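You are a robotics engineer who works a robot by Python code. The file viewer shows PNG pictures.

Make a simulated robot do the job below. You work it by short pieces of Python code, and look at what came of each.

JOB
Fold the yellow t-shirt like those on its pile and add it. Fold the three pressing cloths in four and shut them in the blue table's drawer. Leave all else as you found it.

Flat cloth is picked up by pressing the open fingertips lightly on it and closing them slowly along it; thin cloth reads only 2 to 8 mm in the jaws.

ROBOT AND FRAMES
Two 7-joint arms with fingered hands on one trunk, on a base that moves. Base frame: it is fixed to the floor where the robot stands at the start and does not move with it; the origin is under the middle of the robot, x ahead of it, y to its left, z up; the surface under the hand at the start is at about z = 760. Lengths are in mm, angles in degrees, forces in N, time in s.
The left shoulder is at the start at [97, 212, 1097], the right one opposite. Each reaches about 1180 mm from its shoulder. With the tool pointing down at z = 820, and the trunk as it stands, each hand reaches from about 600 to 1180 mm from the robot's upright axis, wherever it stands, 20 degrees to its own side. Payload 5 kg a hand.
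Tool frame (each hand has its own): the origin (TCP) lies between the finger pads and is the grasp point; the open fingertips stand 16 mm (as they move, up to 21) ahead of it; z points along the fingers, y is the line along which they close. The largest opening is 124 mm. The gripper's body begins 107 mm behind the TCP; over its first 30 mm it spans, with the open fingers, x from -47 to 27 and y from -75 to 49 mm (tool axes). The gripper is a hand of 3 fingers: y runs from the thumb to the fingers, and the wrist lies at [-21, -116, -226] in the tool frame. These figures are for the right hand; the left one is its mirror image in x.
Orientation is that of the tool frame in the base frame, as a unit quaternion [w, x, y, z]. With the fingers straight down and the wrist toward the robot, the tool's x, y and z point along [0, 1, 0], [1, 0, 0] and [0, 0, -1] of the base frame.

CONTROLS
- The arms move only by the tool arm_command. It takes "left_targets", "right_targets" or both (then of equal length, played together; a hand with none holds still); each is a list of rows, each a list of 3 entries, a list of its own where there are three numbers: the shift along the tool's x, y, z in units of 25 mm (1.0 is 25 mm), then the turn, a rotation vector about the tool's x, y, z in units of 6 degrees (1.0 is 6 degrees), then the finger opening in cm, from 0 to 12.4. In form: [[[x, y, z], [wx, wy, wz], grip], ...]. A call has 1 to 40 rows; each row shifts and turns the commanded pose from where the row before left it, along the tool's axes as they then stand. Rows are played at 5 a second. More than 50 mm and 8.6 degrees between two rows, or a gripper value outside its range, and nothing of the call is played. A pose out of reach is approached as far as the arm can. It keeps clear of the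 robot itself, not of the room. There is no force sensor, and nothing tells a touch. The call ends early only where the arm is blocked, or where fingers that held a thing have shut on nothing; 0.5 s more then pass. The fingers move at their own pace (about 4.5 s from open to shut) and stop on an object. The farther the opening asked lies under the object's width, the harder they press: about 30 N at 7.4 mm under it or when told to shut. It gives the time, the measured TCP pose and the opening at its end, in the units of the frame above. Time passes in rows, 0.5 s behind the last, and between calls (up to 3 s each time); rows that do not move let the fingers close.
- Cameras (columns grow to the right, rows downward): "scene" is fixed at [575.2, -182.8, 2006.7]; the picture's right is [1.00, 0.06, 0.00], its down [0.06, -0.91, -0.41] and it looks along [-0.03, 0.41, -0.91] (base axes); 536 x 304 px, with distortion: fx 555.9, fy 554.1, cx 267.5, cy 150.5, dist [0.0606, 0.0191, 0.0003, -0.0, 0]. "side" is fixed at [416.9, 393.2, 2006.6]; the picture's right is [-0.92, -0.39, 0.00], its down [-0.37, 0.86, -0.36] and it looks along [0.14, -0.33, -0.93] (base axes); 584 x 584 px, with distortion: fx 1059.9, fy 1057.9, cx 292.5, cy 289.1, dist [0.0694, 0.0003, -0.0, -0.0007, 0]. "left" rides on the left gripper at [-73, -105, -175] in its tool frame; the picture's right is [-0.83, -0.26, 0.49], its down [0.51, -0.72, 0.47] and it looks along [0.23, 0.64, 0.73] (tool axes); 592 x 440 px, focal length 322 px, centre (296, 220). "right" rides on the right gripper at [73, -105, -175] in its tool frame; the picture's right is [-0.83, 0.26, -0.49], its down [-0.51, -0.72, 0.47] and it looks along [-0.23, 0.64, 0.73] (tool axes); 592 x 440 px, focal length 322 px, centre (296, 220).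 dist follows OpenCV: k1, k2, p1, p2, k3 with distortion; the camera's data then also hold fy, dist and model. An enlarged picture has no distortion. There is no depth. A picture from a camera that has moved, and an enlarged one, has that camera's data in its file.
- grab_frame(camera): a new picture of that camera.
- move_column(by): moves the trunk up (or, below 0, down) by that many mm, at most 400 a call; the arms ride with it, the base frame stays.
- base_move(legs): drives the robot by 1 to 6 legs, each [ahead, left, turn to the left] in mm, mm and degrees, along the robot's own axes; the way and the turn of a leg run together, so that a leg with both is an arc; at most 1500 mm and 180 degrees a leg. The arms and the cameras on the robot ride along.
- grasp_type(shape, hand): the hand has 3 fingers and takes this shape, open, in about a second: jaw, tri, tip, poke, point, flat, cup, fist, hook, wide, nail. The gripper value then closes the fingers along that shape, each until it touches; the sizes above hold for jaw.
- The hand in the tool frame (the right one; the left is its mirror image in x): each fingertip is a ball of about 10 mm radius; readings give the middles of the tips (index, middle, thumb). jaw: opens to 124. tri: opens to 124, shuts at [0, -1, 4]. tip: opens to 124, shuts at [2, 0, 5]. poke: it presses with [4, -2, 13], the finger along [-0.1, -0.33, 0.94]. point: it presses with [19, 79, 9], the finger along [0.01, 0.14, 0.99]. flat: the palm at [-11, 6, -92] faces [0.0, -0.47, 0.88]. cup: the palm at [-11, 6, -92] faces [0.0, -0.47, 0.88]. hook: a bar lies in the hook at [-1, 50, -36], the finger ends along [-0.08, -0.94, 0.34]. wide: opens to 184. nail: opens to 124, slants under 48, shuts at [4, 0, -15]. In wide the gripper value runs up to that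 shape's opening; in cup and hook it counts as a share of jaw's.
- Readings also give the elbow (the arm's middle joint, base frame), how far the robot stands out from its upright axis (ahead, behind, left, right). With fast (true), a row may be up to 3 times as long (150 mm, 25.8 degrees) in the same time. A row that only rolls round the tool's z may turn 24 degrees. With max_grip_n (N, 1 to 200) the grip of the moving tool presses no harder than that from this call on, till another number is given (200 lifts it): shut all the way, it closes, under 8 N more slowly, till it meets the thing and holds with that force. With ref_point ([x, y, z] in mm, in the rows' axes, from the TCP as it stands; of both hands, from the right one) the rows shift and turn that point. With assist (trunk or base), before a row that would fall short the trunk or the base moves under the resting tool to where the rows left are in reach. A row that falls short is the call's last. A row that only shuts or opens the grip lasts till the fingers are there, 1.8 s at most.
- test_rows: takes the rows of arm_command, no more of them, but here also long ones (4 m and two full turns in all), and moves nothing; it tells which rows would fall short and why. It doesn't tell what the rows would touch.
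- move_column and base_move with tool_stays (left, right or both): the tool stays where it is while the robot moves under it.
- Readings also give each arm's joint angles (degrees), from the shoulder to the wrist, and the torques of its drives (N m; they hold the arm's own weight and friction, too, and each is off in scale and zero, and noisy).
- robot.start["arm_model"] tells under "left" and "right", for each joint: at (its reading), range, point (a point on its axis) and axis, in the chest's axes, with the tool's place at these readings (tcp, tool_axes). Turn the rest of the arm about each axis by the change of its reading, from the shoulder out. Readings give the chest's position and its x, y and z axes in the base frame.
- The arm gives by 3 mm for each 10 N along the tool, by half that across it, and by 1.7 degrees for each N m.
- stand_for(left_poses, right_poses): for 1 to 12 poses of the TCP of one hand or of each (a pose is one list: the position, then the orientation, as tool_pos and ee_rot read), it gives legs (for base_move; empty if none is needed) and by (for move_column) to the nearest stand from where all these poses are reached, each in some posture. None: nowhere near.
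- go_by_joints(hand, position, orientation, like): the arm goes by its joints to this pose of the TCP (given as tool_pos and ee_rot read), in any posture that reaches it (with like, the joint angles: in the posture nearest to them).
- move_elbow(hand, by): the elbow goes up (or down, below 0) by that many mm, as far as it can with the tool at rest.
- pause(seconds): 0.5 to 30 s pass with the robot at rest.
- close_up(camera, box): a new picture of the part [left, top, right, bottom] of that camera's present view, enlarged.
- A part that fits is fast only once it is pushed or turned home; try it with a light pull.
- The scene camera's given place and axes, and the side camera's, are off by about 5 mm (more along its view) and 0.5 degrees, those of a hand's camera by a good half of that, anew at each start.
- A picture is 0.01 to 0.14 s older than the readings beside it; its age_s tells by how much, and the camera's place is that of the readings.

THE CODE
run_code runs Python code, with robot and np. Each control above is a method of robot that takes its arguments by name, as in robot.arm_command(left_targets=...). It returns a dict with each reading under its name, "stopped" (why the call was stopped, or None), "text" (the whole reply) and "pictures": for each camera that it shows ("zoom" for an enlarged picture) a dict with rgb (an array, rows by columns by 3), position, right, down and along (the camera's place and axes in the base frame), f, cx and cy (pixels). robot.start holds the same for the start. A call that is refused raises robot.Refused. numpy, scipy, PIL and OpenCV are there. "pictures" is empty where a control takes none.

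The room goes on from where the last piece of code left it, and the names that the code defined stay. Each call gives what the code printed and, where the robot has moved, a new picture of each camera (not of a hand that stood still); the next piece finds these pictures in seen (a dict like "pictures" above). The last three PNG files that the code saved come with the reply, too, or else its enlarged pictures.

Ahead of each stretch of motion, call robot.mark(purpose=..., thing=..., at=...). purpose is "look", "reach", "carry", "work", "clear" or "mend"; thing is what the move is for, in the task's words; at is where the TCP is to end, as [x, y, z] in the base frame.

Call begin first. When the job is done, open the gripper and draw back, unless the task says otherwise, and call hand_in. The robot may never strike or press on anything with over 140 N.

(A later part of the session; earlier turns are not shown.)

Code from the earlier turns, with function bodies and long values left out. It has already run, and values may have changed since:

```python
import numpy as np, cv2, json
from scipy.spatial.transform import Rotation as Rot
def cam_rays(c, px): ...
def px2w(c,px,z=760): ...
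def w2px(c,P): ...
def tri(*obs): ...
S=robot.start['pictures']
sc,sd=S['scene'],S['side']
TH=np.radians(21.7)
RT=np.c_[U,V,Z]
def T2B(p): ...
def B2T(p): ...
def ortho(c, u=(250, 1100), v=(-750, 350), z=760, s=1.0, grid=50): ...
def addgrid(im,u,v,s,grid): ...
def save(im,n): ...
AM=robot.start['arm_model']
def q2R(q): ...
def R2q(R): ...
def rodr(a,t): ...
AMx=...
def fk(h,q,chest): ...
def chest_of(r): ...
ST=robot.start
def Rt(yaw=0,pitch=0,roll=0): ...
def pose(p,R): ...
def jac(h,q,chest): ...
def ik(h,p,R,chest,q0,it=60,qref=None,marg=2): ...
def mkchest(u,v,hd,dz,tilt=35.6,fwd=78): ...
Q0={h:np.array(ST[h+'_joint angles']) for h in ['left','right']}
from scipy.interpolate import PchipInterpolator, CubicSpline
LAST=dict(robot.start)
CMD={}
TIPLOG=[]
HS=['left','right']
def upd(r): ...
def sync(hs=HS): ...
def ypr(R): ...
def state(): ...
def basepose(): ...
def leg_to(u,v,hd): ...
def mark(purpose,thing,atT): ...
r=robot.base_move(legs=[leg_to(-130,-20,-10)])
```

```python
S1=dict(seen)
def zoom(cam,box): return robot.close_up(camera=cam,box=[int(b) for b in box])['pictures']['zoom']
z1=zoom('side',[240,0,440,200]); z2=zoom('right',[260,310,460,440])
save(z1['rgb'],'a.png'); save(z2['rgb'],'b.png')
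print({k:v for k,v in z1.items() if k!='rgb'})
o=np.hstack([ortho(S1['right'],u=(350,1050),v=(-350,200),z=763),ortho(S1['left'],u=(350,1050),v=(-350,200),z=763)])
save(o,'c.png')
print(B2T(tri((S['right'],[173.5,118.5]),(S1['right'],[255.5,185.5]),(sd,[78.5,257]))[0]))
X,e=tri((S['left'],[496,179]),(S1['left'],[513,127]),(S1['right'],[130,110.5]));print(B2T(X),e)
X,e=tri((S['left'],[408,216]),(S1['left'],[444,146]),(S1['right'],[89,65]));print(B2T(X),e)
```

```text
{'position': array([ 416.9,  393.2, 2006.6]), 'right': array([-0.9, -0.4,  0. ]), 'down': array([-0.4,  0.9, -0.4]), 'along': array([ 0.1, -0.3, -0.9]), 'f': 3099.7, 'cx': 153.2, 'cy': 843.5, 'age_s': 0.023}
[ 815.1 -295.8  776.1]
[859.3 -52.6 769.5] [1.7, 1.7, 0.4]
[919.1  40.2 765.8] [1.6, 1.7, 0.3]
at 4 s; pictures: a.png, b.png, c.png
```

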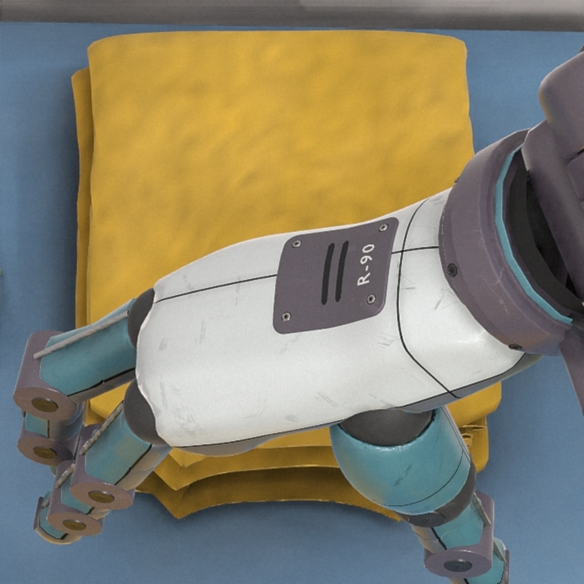

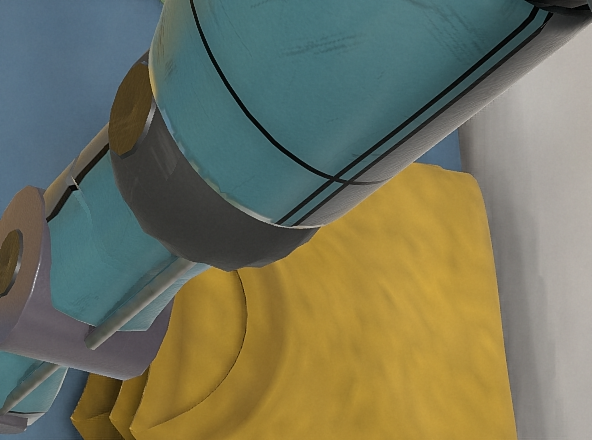

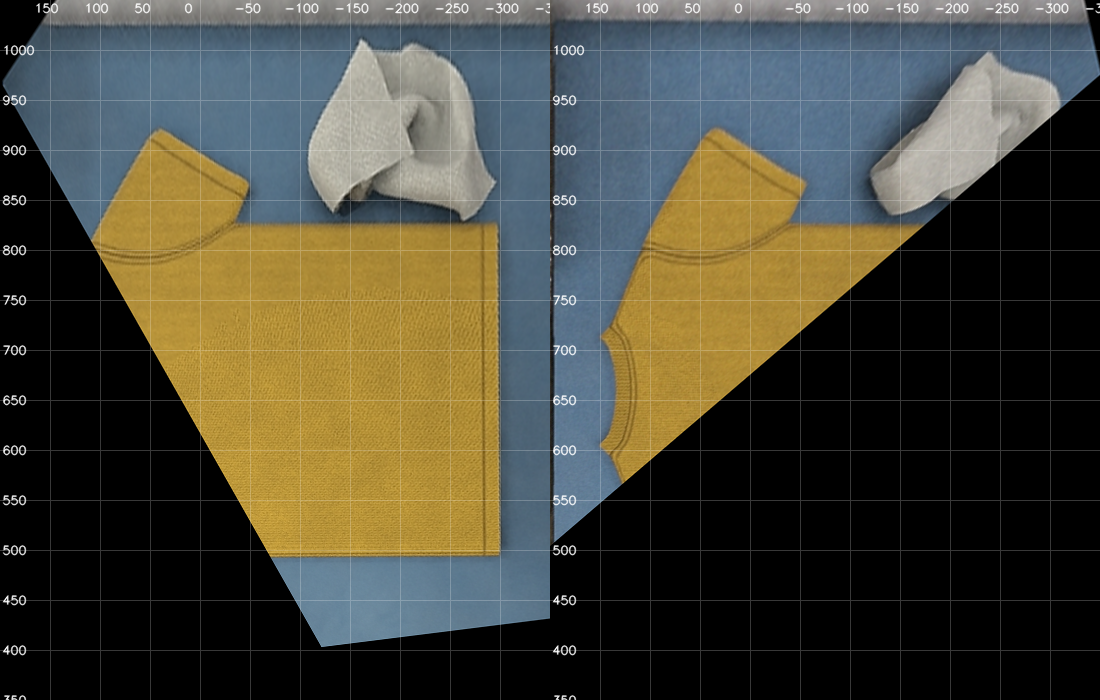

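```python
print('pile top at z=810',B2T(px2w(z1,[[88,45],[467,42],[90,300],[500,400],[280,31]],810)))
def plan(keys,speed=30,rspeed=6.5,ease=True,minrows=2):
    """keys: {hand:[(posT,(yaw,pitch,roll),grip_mm),...]}; equal length; speed mm/row"""
    hs=list(keys); n=len(keys[hs[0]])
    P={h:np.array([B2T(CMD[h][0])]+[k[0] for k in keys[h]],float) for h in hs}
    A={}
    for h in hs:
        a0=ypr(CMD[h][1]); A[h]=np.array([a0]+[tuple(k[1])+(0,)*(3-len(k[1])) for k in keys[h]],float)
        A[h][0,0]+=360*np.round((A[h][1,0]-A[h][0,0])/360)
    sp=np.broadcast_to(speed,(n,)); dt=[]
    for i in range(n):
        d=0.3
        for h in hs:
            d=max(d,np.linalg.norm(P[h][i+1]-P[h][i])/sp[i],np.linalg.norm(A[h][i+1]-A[h][i])/rspeed)
        dt.append(d)
    t=np.r_[0,np.cumsum(dt)]
    N=max(minrows,int(np.ceil(t[-1]+(1.5 if ease else 0))))
    while True:
        w=np.ones(N)
        if ease and N>3: w[0]=0.5;w[-1]=0.35;w[-2]=0.75
        ts=np.cumsum(w)/w.sum()*t[-1]
        out={};ok=True;traj={}
        for h in hs:
            fp=PchipInterpolator(t,P[h]);fa=PchipInterpolator(t,A[h])
            p,R=CMD[h][0].copy(),CMD[h][1].copy();rows=[];tr=[]
            for j,s in enumerate(ts):
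                pn=T2B(fp(s));Rn=Rt(*fa(s))
                sh=R.T@(pn-p);rv=np.degrees(Rot.from_matrix(R.T@Rn).as_rotvec())
                if np.linalg.norm(sh)>49 or np.linalg.norm(rv)>8.4: ok=False
                i=min(n-1,int(np.searchsorted(t,s-1e-6))-1); g=keys[h][max(i,0)][2]/10
                rows.append([[float(x) for x in sh/25],[float(x) for x in rv/6],float(g)]);p,R=pn,Rn;tr.append((p,R,g))
            out[h]=rows;traj[h]=tr
        if ok: return out,traj
        N+=1
def simulate(traj):
    ch=chest_of(LAST)
    for h,tr in traj.items():
        q=np.array(LAST[h+'_joint angles']);E=[];EL=[];Q=[]
        for p,R,g in tr:
            q,e,pts=ik(h,p,R,ch,q);E.append(e);EL.append(B2T(pts[3]));Q.append(q)
        EL=np.array(EL);print(' sim',h,len(tr),'rows maxerr',round(max(E),1),'elbow min',EL.min(0),'end',EL[-1],'q',q)
def play(out,traj,**kw):
    N=len(next(iter(out.values())))
    for a in range(0,N,40):
        r=robot.arm_command(**{h+'_targets':out[h][a:a+40] for h in out},**kw); upd(r)
        if r['stopped']:
            print('STOPPED',r['stopped']); print(r['text'][:600])
            for h in out: CMD[h][2]=out[h][a][2]
            sync(list(out)); return r
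        for h in out: CMD[h]=list(traj[h][min(a+40,N)-1])
    return r
def test(out):
    r=robot.test_rows(**{h+'_targets':out[h][:40] for h in out}); 
    return r['text']
def move(L=None,R=None,speed=30,rspeed=6.5,dry=False,ease=True,minrows=2,hold=0,**kw):
    keys={}
    if L: keys['left']=L
    if R: keys['right']=R
    out,traj=plan(keys,speed,rspeed,ease,minrows)
    for h in out:
        for _ in range(hold): out[h].append([[0,0,0],[0,0,0],out[h][-1][2]]);traj[h].append(traj[h][-1])
    t=test(out)
    if dry or not t.startswith('every row'):
        simulate(traj);print(t)
        if not dry: raise RuntimeError('not in reach')
        return
    return play(out,traj,**kw)
mark('reach','yellow t-shirt',[432,20,803])
move(L=[([470,70,900],(-2,0),45),([432,20,803],(0,0),45)],R=[([518,-281,890],(-2,0),45),([520,-282,803],(0,0),45)],speed=[38,22])
state(); print(LAST['left_fingertips'],LAST['right_fingertips'])
```

```text
pile top at z=810 [[ 585.7 -640.   810. ]
 [ 411.8 -646.4  810. ]
 [ 580.2 -505.7  810. ]
 [ 399.1 -460.3  810. ]
 [ 497.7 -650.1  810. ]]
left T [431.6  20.5 803.3] ypr [-0.2  0.2  0.1] err [-0.4  0.5  0.3] w 44.4 elb [154.7 423.7 869.1] tipz [788.3 787.9 788.9]
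    q [ 42.9  37.2 -40.6 134.4   7.8 -98.4  60. ] tq [22.1 10.6 12.1  9.9 -0.9  1.   0.2]
right T [ 519.6 -282.2  802.7] ypr [-0.2 -0.  -0.2] err [-0.4 -0.2 -0.3] w 45.3 elb [  56.4 -553.1  915.2] tipz [787.5 787.5 790.1]
    q [ 55.1  39.3 -39.8 116.1  27.  -78.7  38.3] tq [32.  11.3 13.1  9.3 -0.5  1.2  0.2]
[[-7.6, 31.9, 5.1], [14.9, 32.2, 5.5], [0.5, -32.6, 4.3]] [[8.1, 31.9, 5.2], [-15.2, 31.6, 5.2], [0.0, -32.7, 2.6]]
at 8 s; pictures: scene, right, left, side
```

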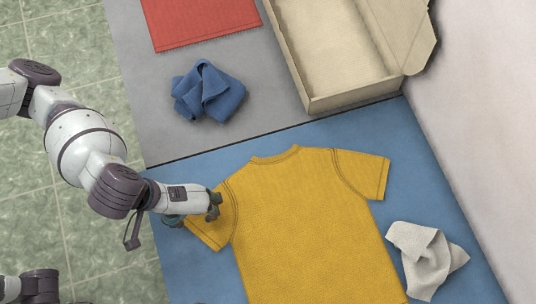

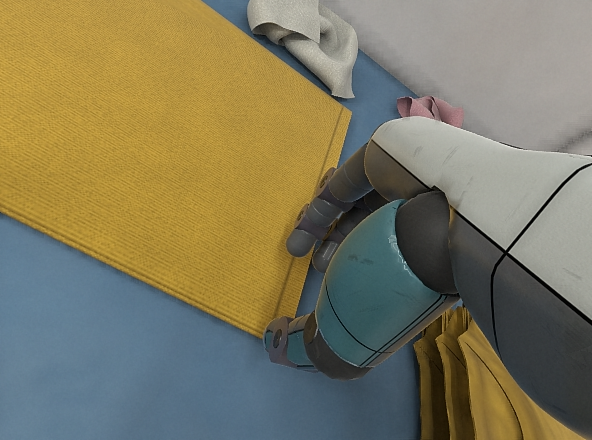

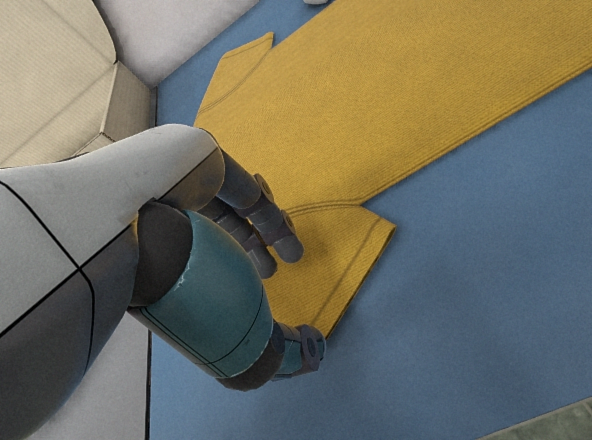

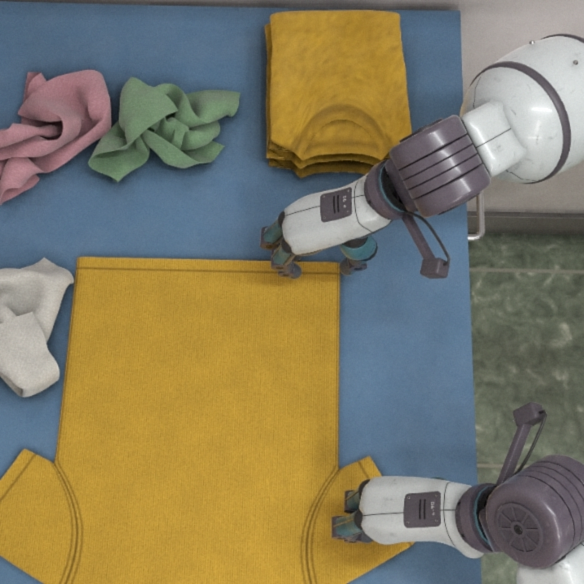

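```python
S2=dict(seen)
z1=zoom('side',[240,0,440,200]); save(z1['rgb'],'a.png'); PILEZ=z1
def tipsT(h):
    p=np.array(LAST[h+'_tool_pos']);R=q2R(LAST[h+'_ee_rot']); return B2T(p+np.array(LAST[h+'_fingertips'])@R.T)
def handmap(h,c=None,z=763,half=120,s=2.2,grid=20,ctr=None):
    c=c or seen[h]; p=B2T(LAST[h+'_tool_pos']) if ctr is None else ctr; u=(round(p[0])-half,round(p[0])+half);v=(round(p[1])-half,round(p[1])+half)
    im=ortho(c,u,v,z,s,grid)
    for t in tipsT(h): cv2.circle(im,(int((v[1]-t[1])*s),int((u[1]-t[0])*s)),int(10*s),(255,0,0),1,cv2.LINE_AA)
    return im
save(np.hstack([handmap('left'),handmap('right')]),'b.png')
z2=zoom('right',[400,290,592,440]); save(z2['rgb'],'c.png')
X,e=tri((S['left'],[496,179]),(S1['left'],[513,127]),(S2['left'],[271,48]));print(B2T(X),e)
X,e=tri((S['right'],[173.5,118.5]),(S1['right'],[255.5,185.5]),(S2['right'],[351.5,111]));print(B2T(X),e)
X,e=tri((sd,[369.5,456.5]),(S2['left'],[396.5,226]));print(B2T(X),e)
```

```text
[859.1 -49.9 763.7] [6.3, 5.4, 11.3]
[ 828.4 -298.1  761.8] [0.0, 1.6, 1.6]
[450.1 -55.  775.6] [1.3, 1.3]
at 8 s; pictures: a.png, b.png, c.png
```

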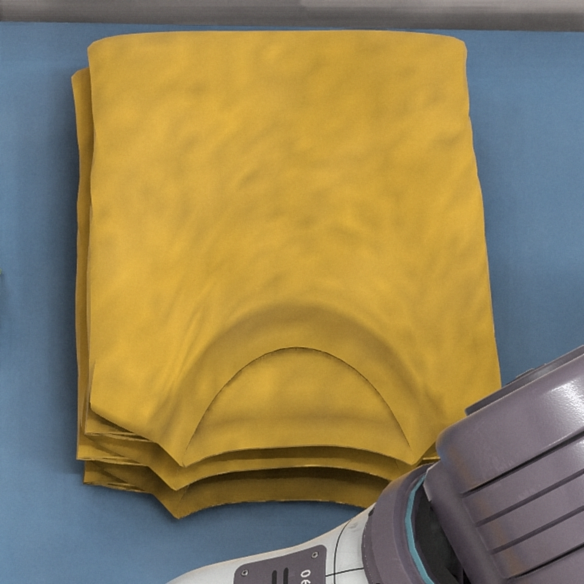

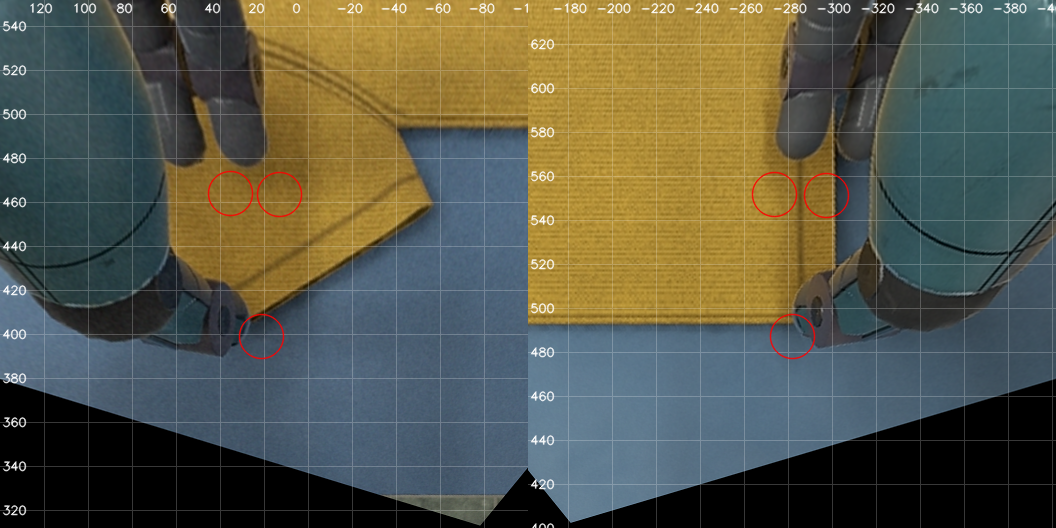

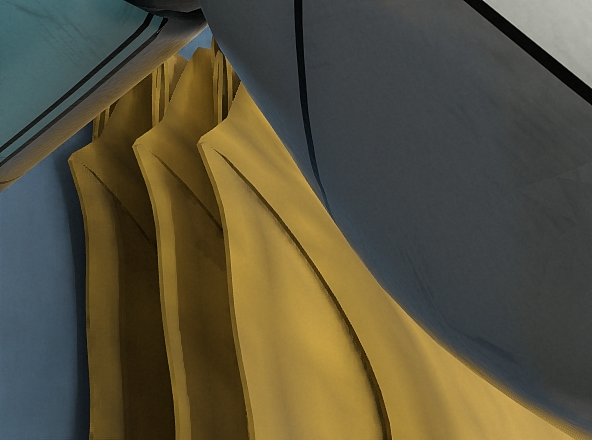

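```python
for a,b in [([185,466],[201,143]),([177,489],[134,146]),([179,519],[70,160])]:
    X,e=tri((z1,a),(z2,b));print(B2T(X),e)
for z in (805,815):
    print(z,B2T(px2w(z1,[[88,50],[467,45],[90,400],[501,400],[280,31],[185,466],[413,466],[92,250],[487,250]],z)))
save(ortho(z1,u=(370,620),v=(-700,-390),z=808,s=2.5,grid=25),'a.png')
```

```text
[ 538.2 -417.9  816.7] [3.1, 3.1]
[ 541.4 -417.4  795.8] [3.2, 3.2]
[ 539.9 -413.2  776. ] [2.8, 2.8]
805 [[ 585.8 -640.8  805. ]
 [ 411.3 -648.3  805. ]
 [ 578.7 -458.2  805. ]
 [ 398.1 -463.1  805. ]
 [ 497.6 -653.7  805. ]
 [ 536.2 -426.8  805. ]
 [ 436.9 -429.5  805. ]
 [ 580.4 -534.4  805. ]
 [ 403.4 -539.2  805. ]]
815 [[ 585.4 -633.7  815. ]
 [ 412.3 -641.1  815. ]
 [ 578.3 -452.7  815. ]
 [ 399.2 -457.5  815. ]
 [ 497.9 -646.5  815. ]
 [ 536.1 -421.5  815. ]
 [ 437.7 -424.1  815. ]
 [ 580.  -528.2  815. ]
 [ 404.5 -533.   815. ]]
at 8 s; pictures: a.png
```

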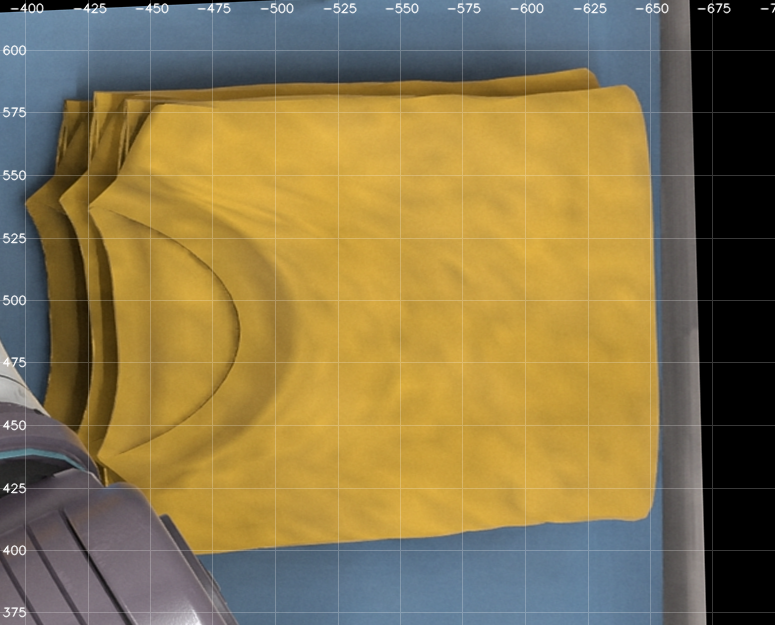

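```python
mark('reach','yellow t-shirt',[440,26,776])
move(L=[([440,26,787],(0,1),45),([440,26,776],(0,1),45)],R=[([530,-277,787],(0,1.5),45),([530,-277,776],(0,1.5),45)],speed=[12,6])
state(); print(LAST['left_fingertips'],LAST['right_fingertips'])
```

```text
left T [439.3  26.  778.4] ypr [-0.2  0.8 -0.2] err [-0.7  0.   2.4] w 44.4 elb [144.4 433.3 871.1] tipz [763.8 763.3 763.6]
    q [ 41.3  38.3 -41.2 132.    6.4 -93.8  60.7] tq [19.2 10.8 10.9  7.4 -0.4  0.3  0.1]
right T [ 529.5 -277.1  776.3] ypr [-0.2  1.6 -0.1] err [-0.5 -0.1  0.3] w 45.3 elb [  51.6 -543.6  905. ] tipz [762.  762.  762.8]
    q [ 53.6  38.1 -40.7 113.7  23.8 -74.7  38.3] tq [30.9 11.1 13.2 10.  -0.3  1.3  0.1]
[[-7.6, 31.9, 5.1], [14.9, 32.2, 5.5], [0.5, -32.6, 4.3]] [[8.1, 31.9, 5.2], [-15.2, 31.6, 5.2], [0.0, -32.7, 2.6]]
at 10 s; pictures: scene, right, left, side
```

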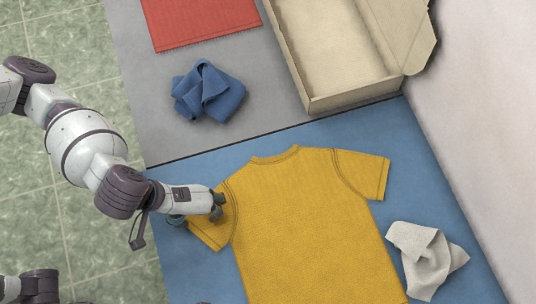

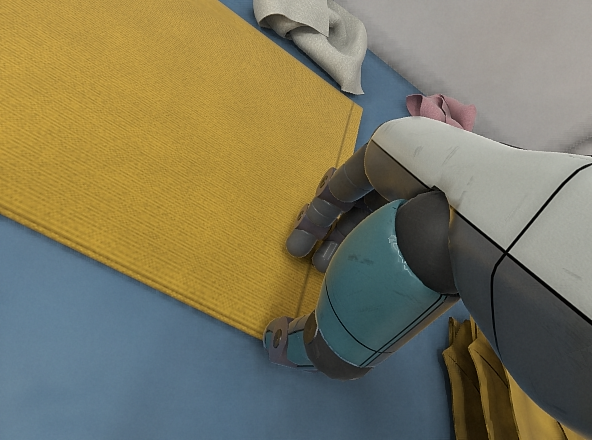

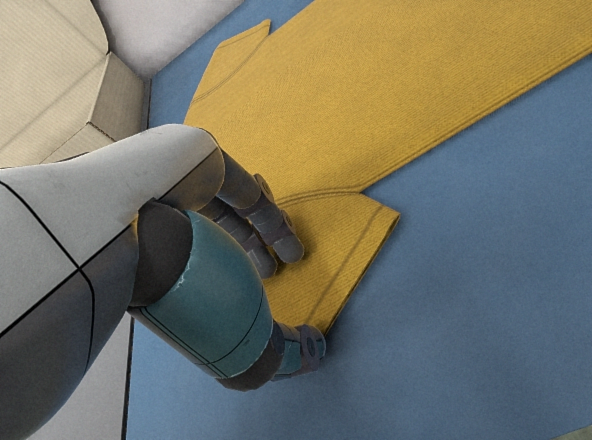

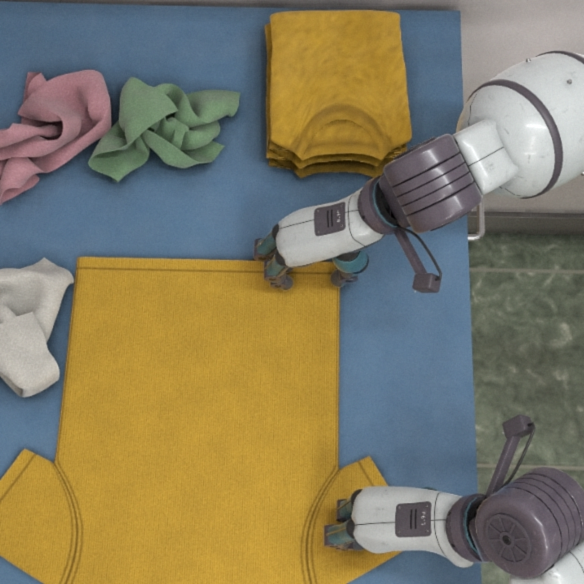

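```python
def pinch(shift,dz=None,w0=None,step=5,end=0,extra=2,**kw):
    """shift: {hand: mm along tool y during the closing}; dz: {hand: first go down by}"""
    out={};traj={}
    w0=w0 or max(CMD[h][2] for h in shift)*10
    n=int(np.ceil(w0/step))
    for h in shift:
        p,R,g=CMD[h][0].copy(),CMD[h][1],CMD[h][2];rows=[];tr=[];g0=g
        def add(d,g):
            nonlocal p
            rows.append([[float(x) for x in R.T@d/25],[0,0,0],float(g)]);p=p+d;tr.append((p.copy(),R,g))
        if dz: add(np.array([0,0,-dz.get(h,0)]),g0); add(np.zeros(3),g0)
        y=R[:,1].copy();y[2]=0;y/=np.linalg.norm(y)
        for i in range(n): add(y*shift[h]/n,max(0,g0*(1-(i+1)/n)))
        for i in range(extra): add(np.zeros(3),0)
        out[h]=rows;traj[h]=tr
    return play(out,traj,**kw)
mark('reach','yellow t-shirt',[458,26,776])
pinch({'left':18,'right':18},dz={'right':3})
state(); print(LAST['left_fingertips'],LAST['right_fingertips'])
zl=zoom('left',[200,170,440,400]);zr=zoom('right',[160,180,400,400]); save(np.hstack([cv2.resize(zl['rgb'],(480,460)),cv2.resize(zr['rgb'],(500,460))]),'a.png')
```

```text
left T [457.9  27.2 777.8] ypr [-0.1  1.  -0.2] err [-0.1  1.2  1.8] w 6.3 elb [151.5 429.4 872. ] tipz [763.7 765.9 768. ]
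    q [ 42.4  38.  -40.5 130.    7.3 -92.7  59.8] tq [20.5 11.6 11.9  8.6 -0.7  0.6  0.2]
right T [ 547.4 -276.9  773.3] ypr [-0.2  1.7  0. ] err [-0.6  0.1  0.3] w 5.7 elb [  64.1 -536.6  903.9] tipz [758.9 759.8 763.4]
    q [ 54.9  36.7 -40.8 110.9  24.  -74.   37.2] tq [30.6 10.8 12.6  8.9 -0.6  1.1  0.1]
[[-9.3, 14.9, 4.4], [14.8, 7.8, 2.0], [-3.0, -3.6, -0.3]] [[6.8, 12.2, 4.8], [-15.9, 10.3, 3.8], [-0.8, -4.4, -0.2]]
at 13 s; pictures: scene, right, left, side, a.png
```

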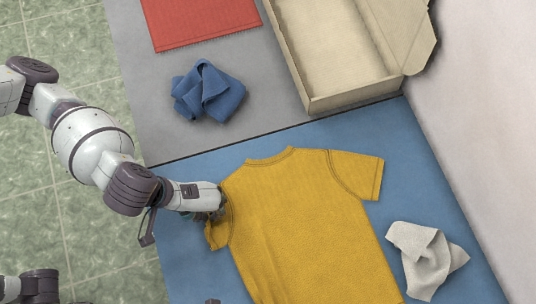

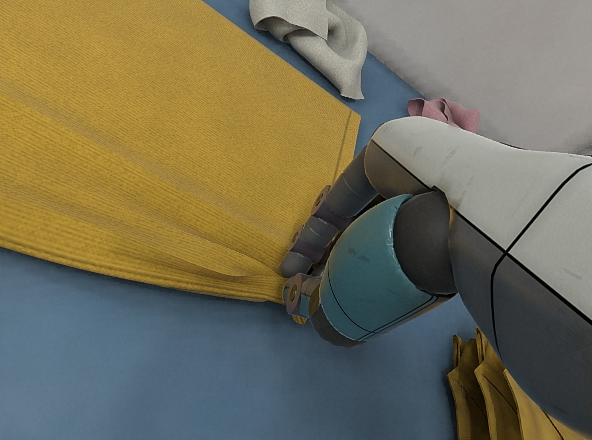

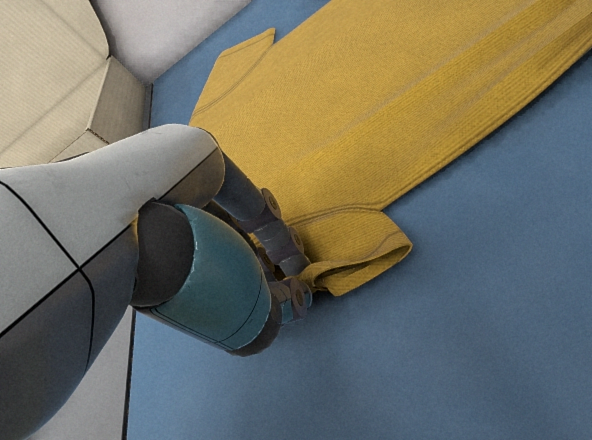

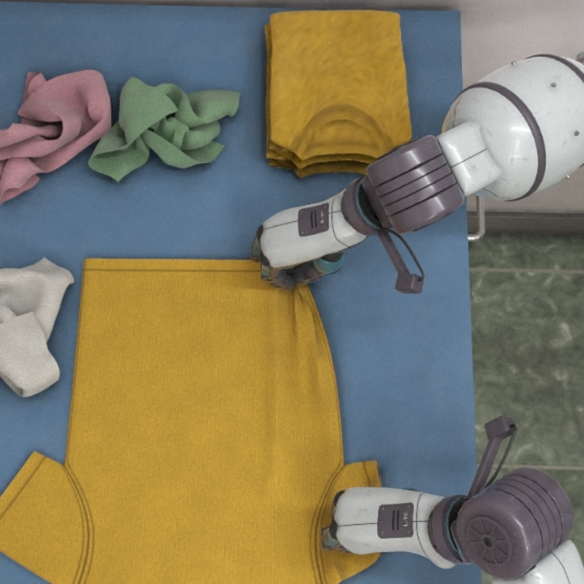

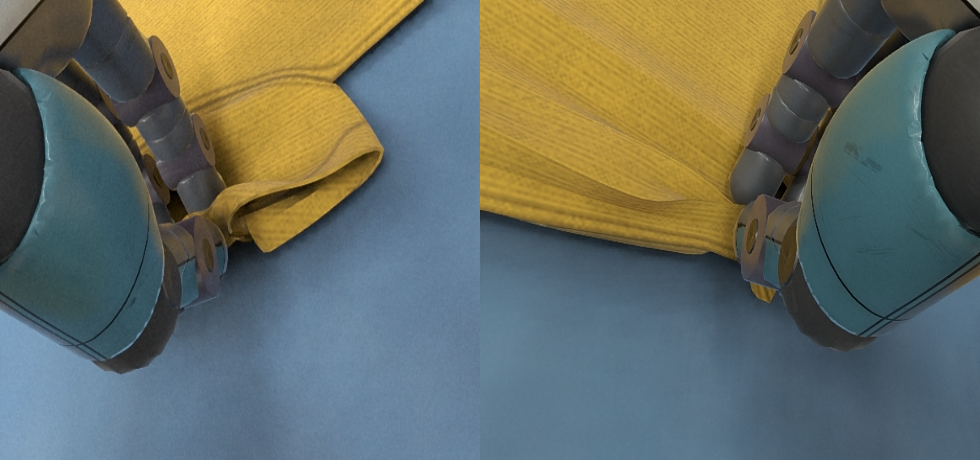

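```python
OFF=np.array([6.,4.,0])   # hand frame minus side/scene camera frame
def fixcam(c):
    c=dict(c); c['position']=c['position']+T2B(OFF); return c
def topmap(u=(300,1040),v=(-700,200),z=763,s=1.2,fresh=False,grid=50):
    a=seen['side'] if not fresh else robot.grab_frame(camera='side')['pictures']['side']
    b=seen['scene'] if not fresh else robot.grab_frame(camera='scene')['pictures']['scene']
    A=ortho(fixcam(a),u,v,z,s,0);B=ortho(fixcam(b),u,v,z,s,0)
    m=cv2.erode((A.sum(2)>0).astype(np.uint8),np.ones((7,7)))>0
    B[m]=A[m]
    return addgrid(B,u,v,s,grid) if grid else B
save(topmap(),'a.png')
```

```text
at 13 s; pictures: a.png
```

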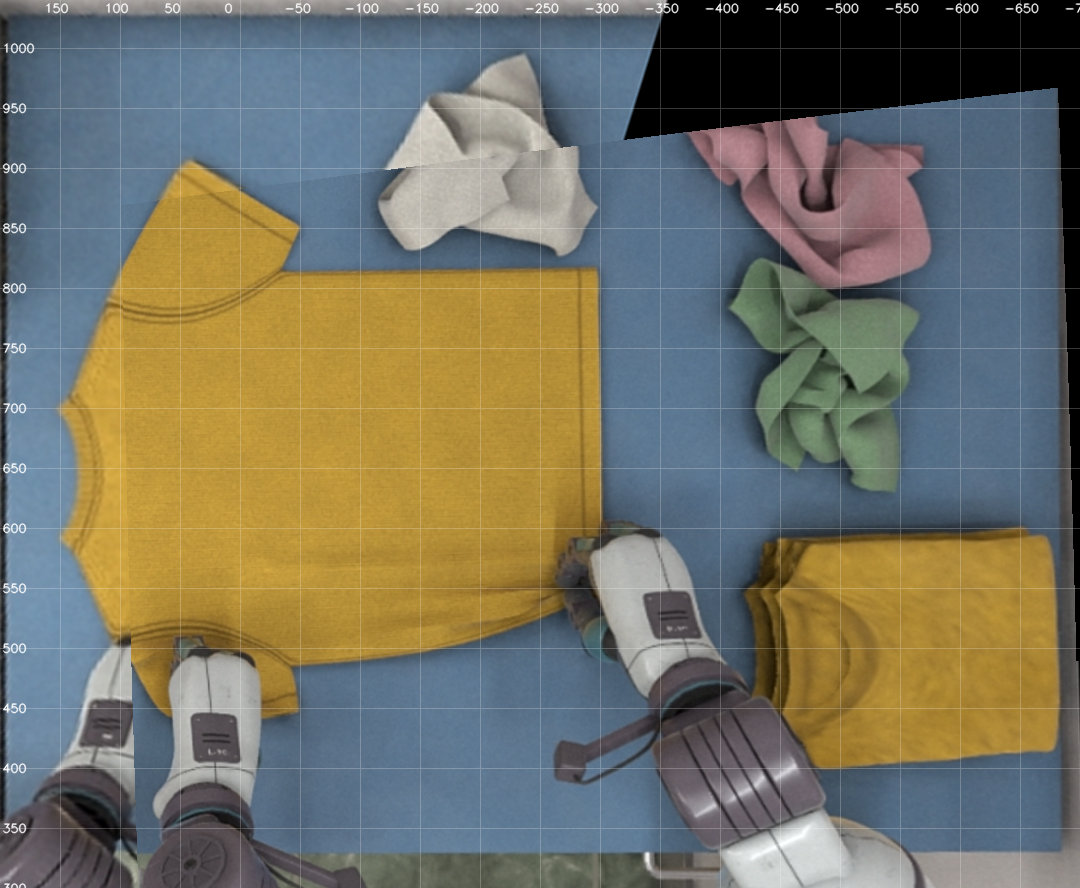

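```python
mark('work','yellow t-shirt',[664,26,797])
move(L=[([466,26,815],(0,0),0),([505,26,858],(0,-3),0),([562,26,872],(0,-8),0),([625,26,850],(0,-15),0),([664,26,797],(0,-22),0)],
     R=[([548,-277,788],(0,0),0),([555,-278,803],(0,-3),0),([572,-279,812],(0,-8),0),([596,-279,810],(0,-15),0),([614,-279,795],(0,-22),0)],speed=20)
state()
```

```text
left T [663.8  27.  797.8] ypr [ -0.1 -22.   -0.2] err [-0.2  1.   0.8] w 3.9 elb [309.3 315.  925. ] tipz [777.1 782.6 788.4]
    q [ 67.1  25.9 -34.1  89.5  32.7 -98.3  39.6] tq [41.2  8.  13.8 10.1 -0.3  0.7  0.2]
right T [ 614.  -278.7  794.8] ypr [  0.1 -21.9  -0.2] err [-0.   0.3 -0.2] w 0.0 elb [ 197.4 -480.   951. ] tipz [779.4 777.  784.6]
    q [ 72.5  26.2 -43.6  87.   40.8 -92.3  27. ] tq [43.5  4.7 12.3  9.6 -0.1  0.9  0.1]
at 17 s; pictures: scene, right, left, side
```

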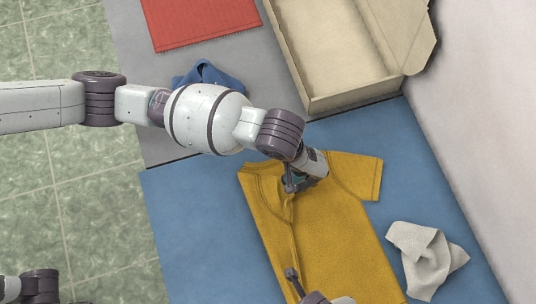

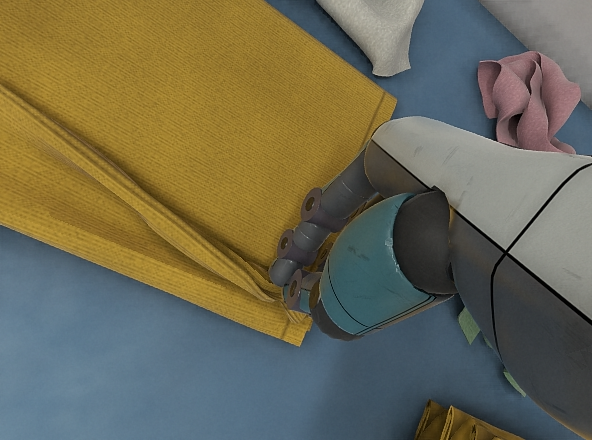

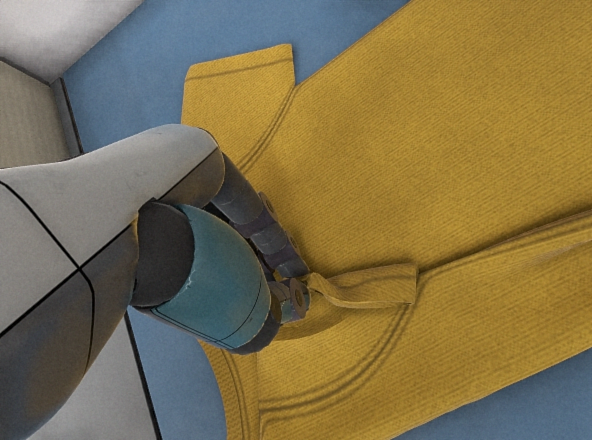

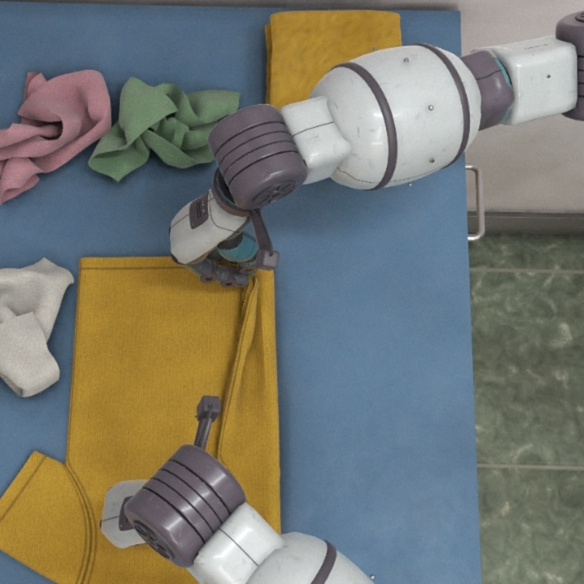

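```python
save(topmap(u=(450,950),v=(-400,200),s=1.7),'a.png')
zl=zoom('left',[220,200,460,380]);zr=zoom('right',[140,200,380,380]); save(np.hstack([zl['rgb'],zr['rgb']]),'b.png')
```

```text
at 17 s; pictures: a.png, b.png
```

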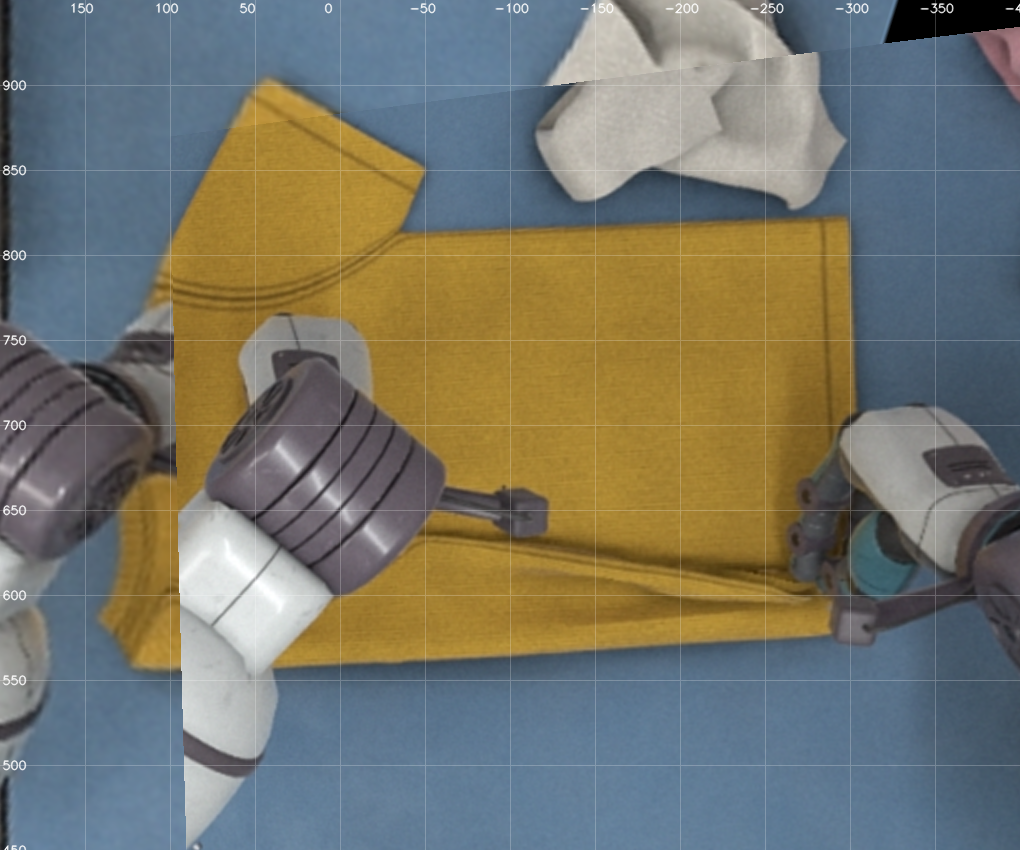

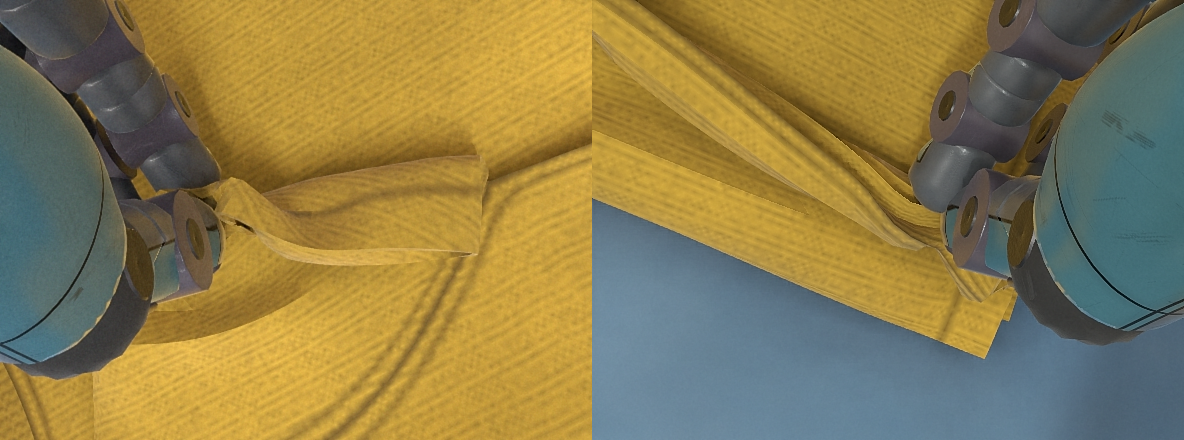

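```python
mark('clear','yellow t-shirt',[684,26,792])
move(L=[([684,26,792],(0,-5),25)],R=[([630,-279,789],(0,-5),25)],speed=5,rspeed=4)
state()
zl=zoom('left',[220,200,460,380]);zr=zoom('right',[140,200,380,380]); save(np.hstack([zl['rgb'],zr['rgb']]),'b.png')
```

```text
left T [683.9  26.8 792.6] ypr [ 0.  -4.8 -0.1] err [-0.1  0.8  0.6] w 26.7 elb [279.9 343.9 909.2] tipz [775.6 776.  781.5]
    q [ 62.3  29.1 -36.2  97.4  21.3 -86.   44.2] tq [39.5  9.1 14.7  9.9 -0.6  1.   0.2]
right T [ 630.1 -278.8  788.9] ypr [ 0.1 -4.8 -0.2] err [ 0.1  0.2 -0.1] w 24.0 elb [ 150.8 -500.1  926. ] tipz [772.3 771.8 776.5]
    q [ 65.9  29.8 -42.3  95.8  31.  -78.   30.4] tq [40.7  6.7 13.3 10.6 -0.3  1.4  0.1]
at 18 s; pictures: scene, right, left, side, b.png
```

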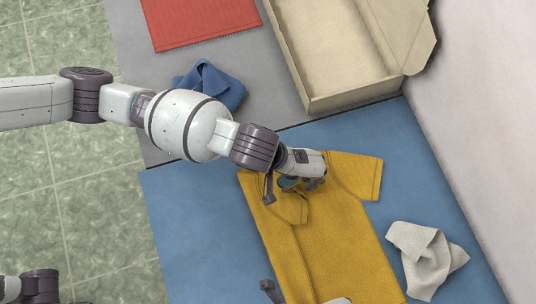

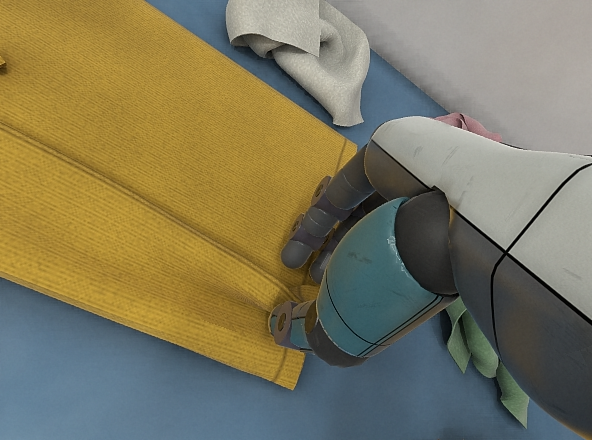

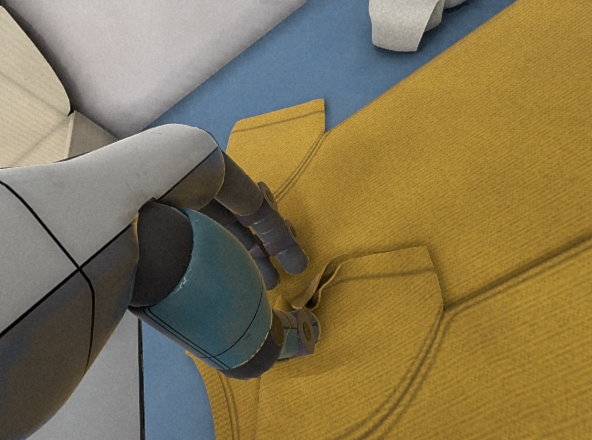

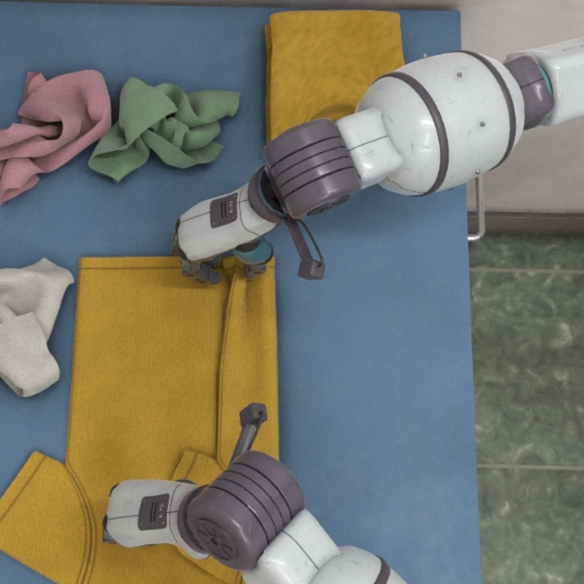

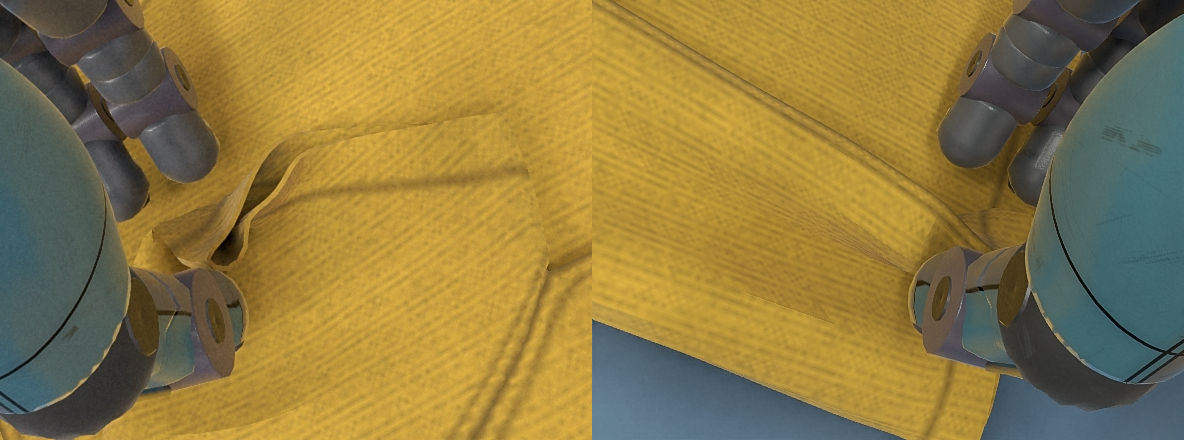

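```python
mark('reach','yellow t-shirt',[858,36,795])
move(L=[([712,27,800],(0,-2),36),([770,32,835],(0,0),36),([845,36,818],(0,1),36),([858,36,795],(0,1),36)],
     R=[([655,-279,797],(0,-2),36),([705,-277,830],(0,0),36),([775,-276,815],(0,1.5),36),([787,-276,793],(0,1.5),36)],speed=[14,30,30,15])
state()
save(topmap(u=(450,950),v=(-400,200),s=1.7),'a.png')
save(np.hstack([handmap('left'),handmap('right')]),'b.png')
```

```text
left T [857.7  37.2 795.4] ypr [ 0.1  0.7 -0.1] err [-0.3  1.2  0.4] w 35.7 elb [355.3 273.1 964. ] tipz [781.4 780.9 781.8]
    q [ 75.5  21.7 -36.7  67.7  20.6 -68.8  34.2] tq [49.1  6.6 13.1 10.2 -0.7  1.4  0.3]
right T [ 787.3 -275.9  793.4] ypr [ 0.1  1.5 -0.1] err [0.3 0.1 0.4] w 33.9 elb [ 245.6 -427.1  965.2] tipz [779.5 778.8 778.8]
    q [ 77.   18.4 -43.4  69.2  29.2 -64.1  22.3] tq [49.3  2.  10.7 11.2 -0.2  1.6  0.1]
at 21 s; pictures: scene, right, left, side, a.png, b.png
```

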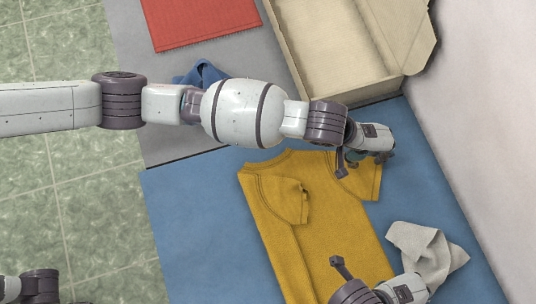

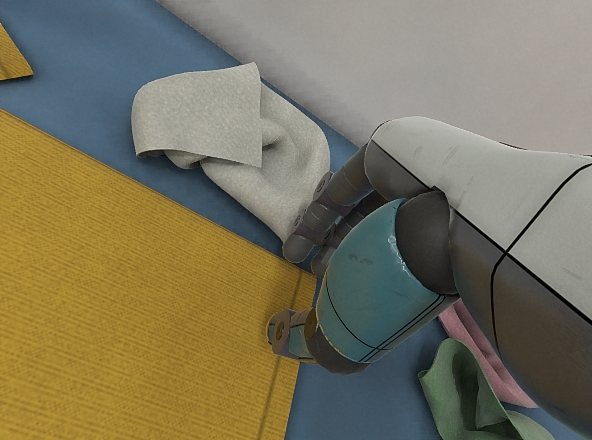

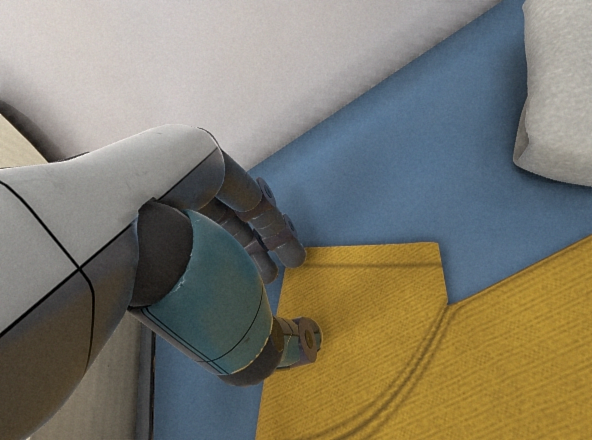

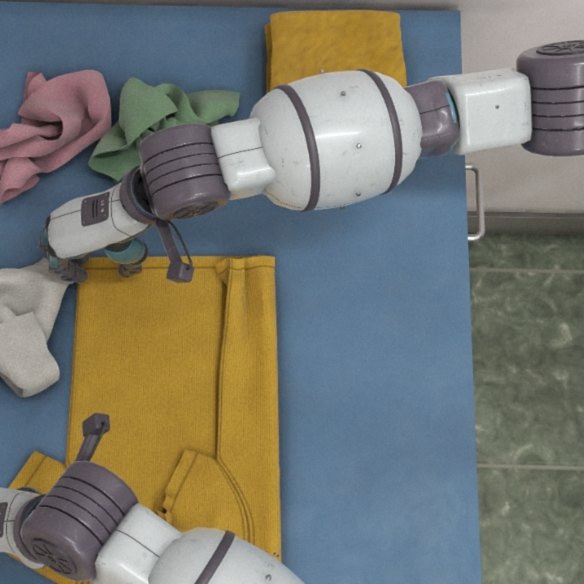

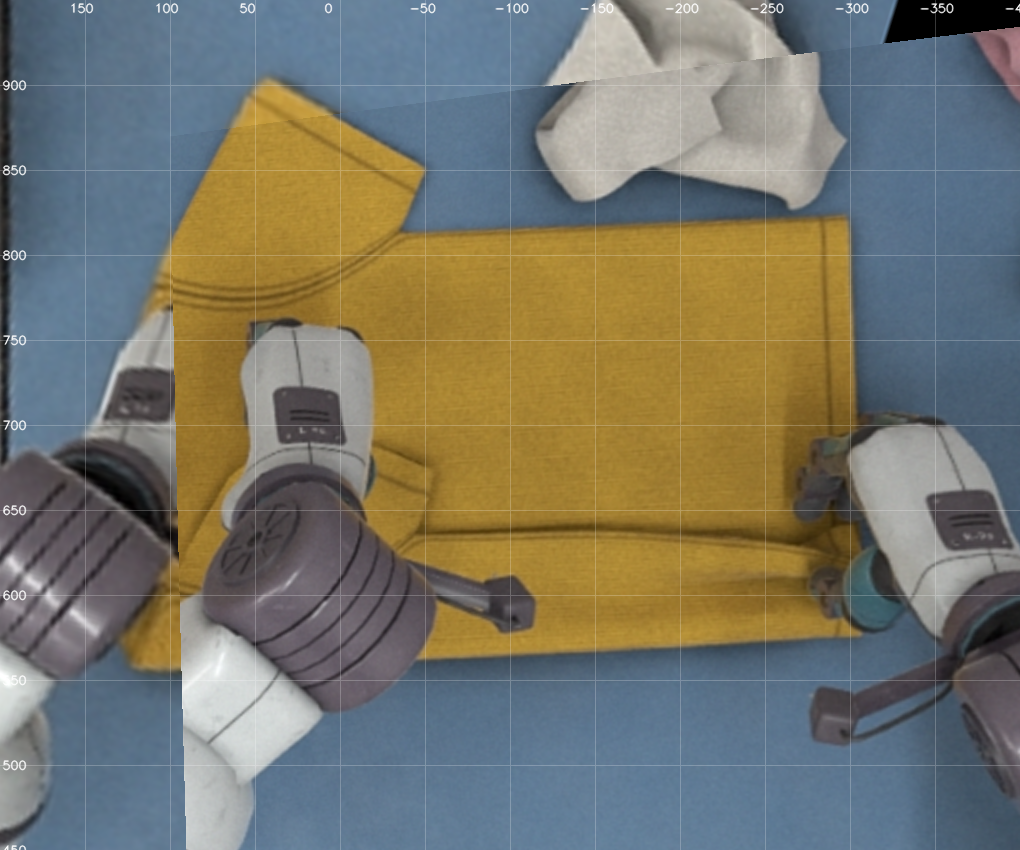

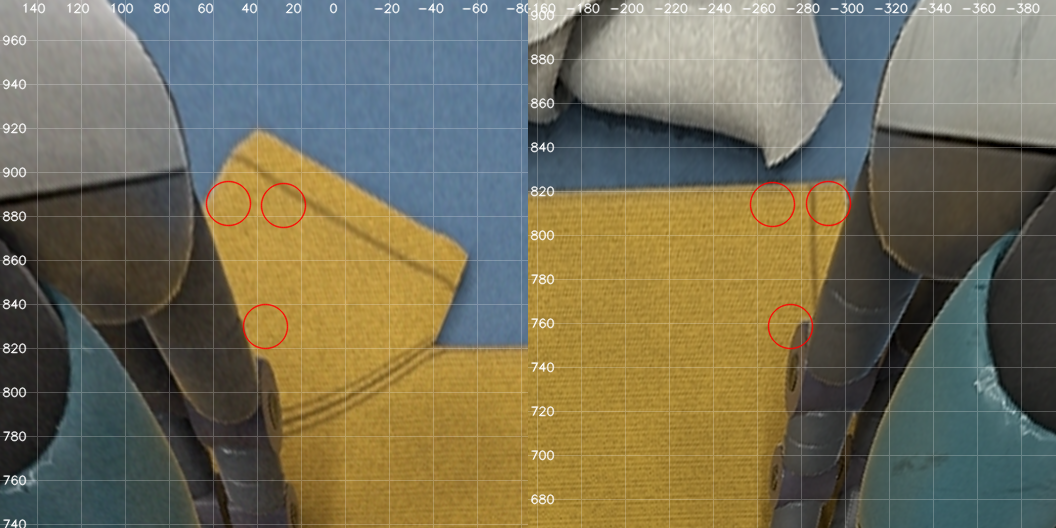

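```python
def grab(cam): return robot.grab_frame(camera=cam)['pictures'][cam]
_topmap=topmap; _handmap=handmap
def topmap(**k): k.setdefault('fresh',True); return _topmap(**k)
def handmap(h,c=None,**k): return _handmap(h,c or grab(h),**k)
def fz(h):
    z=zoom(h,[200,190,440,400] if h=='left' else [152,190,392,400]); return cv2.resize(z['rgb'],(500,440))
save(np.hstack([handmap('left'),handmap('right')]),'b.png')
save(zoom('side',[130,230,330,560])['rgb'],'a.png')
```

```text
at 21 s; pictures: b.png, a.png
```

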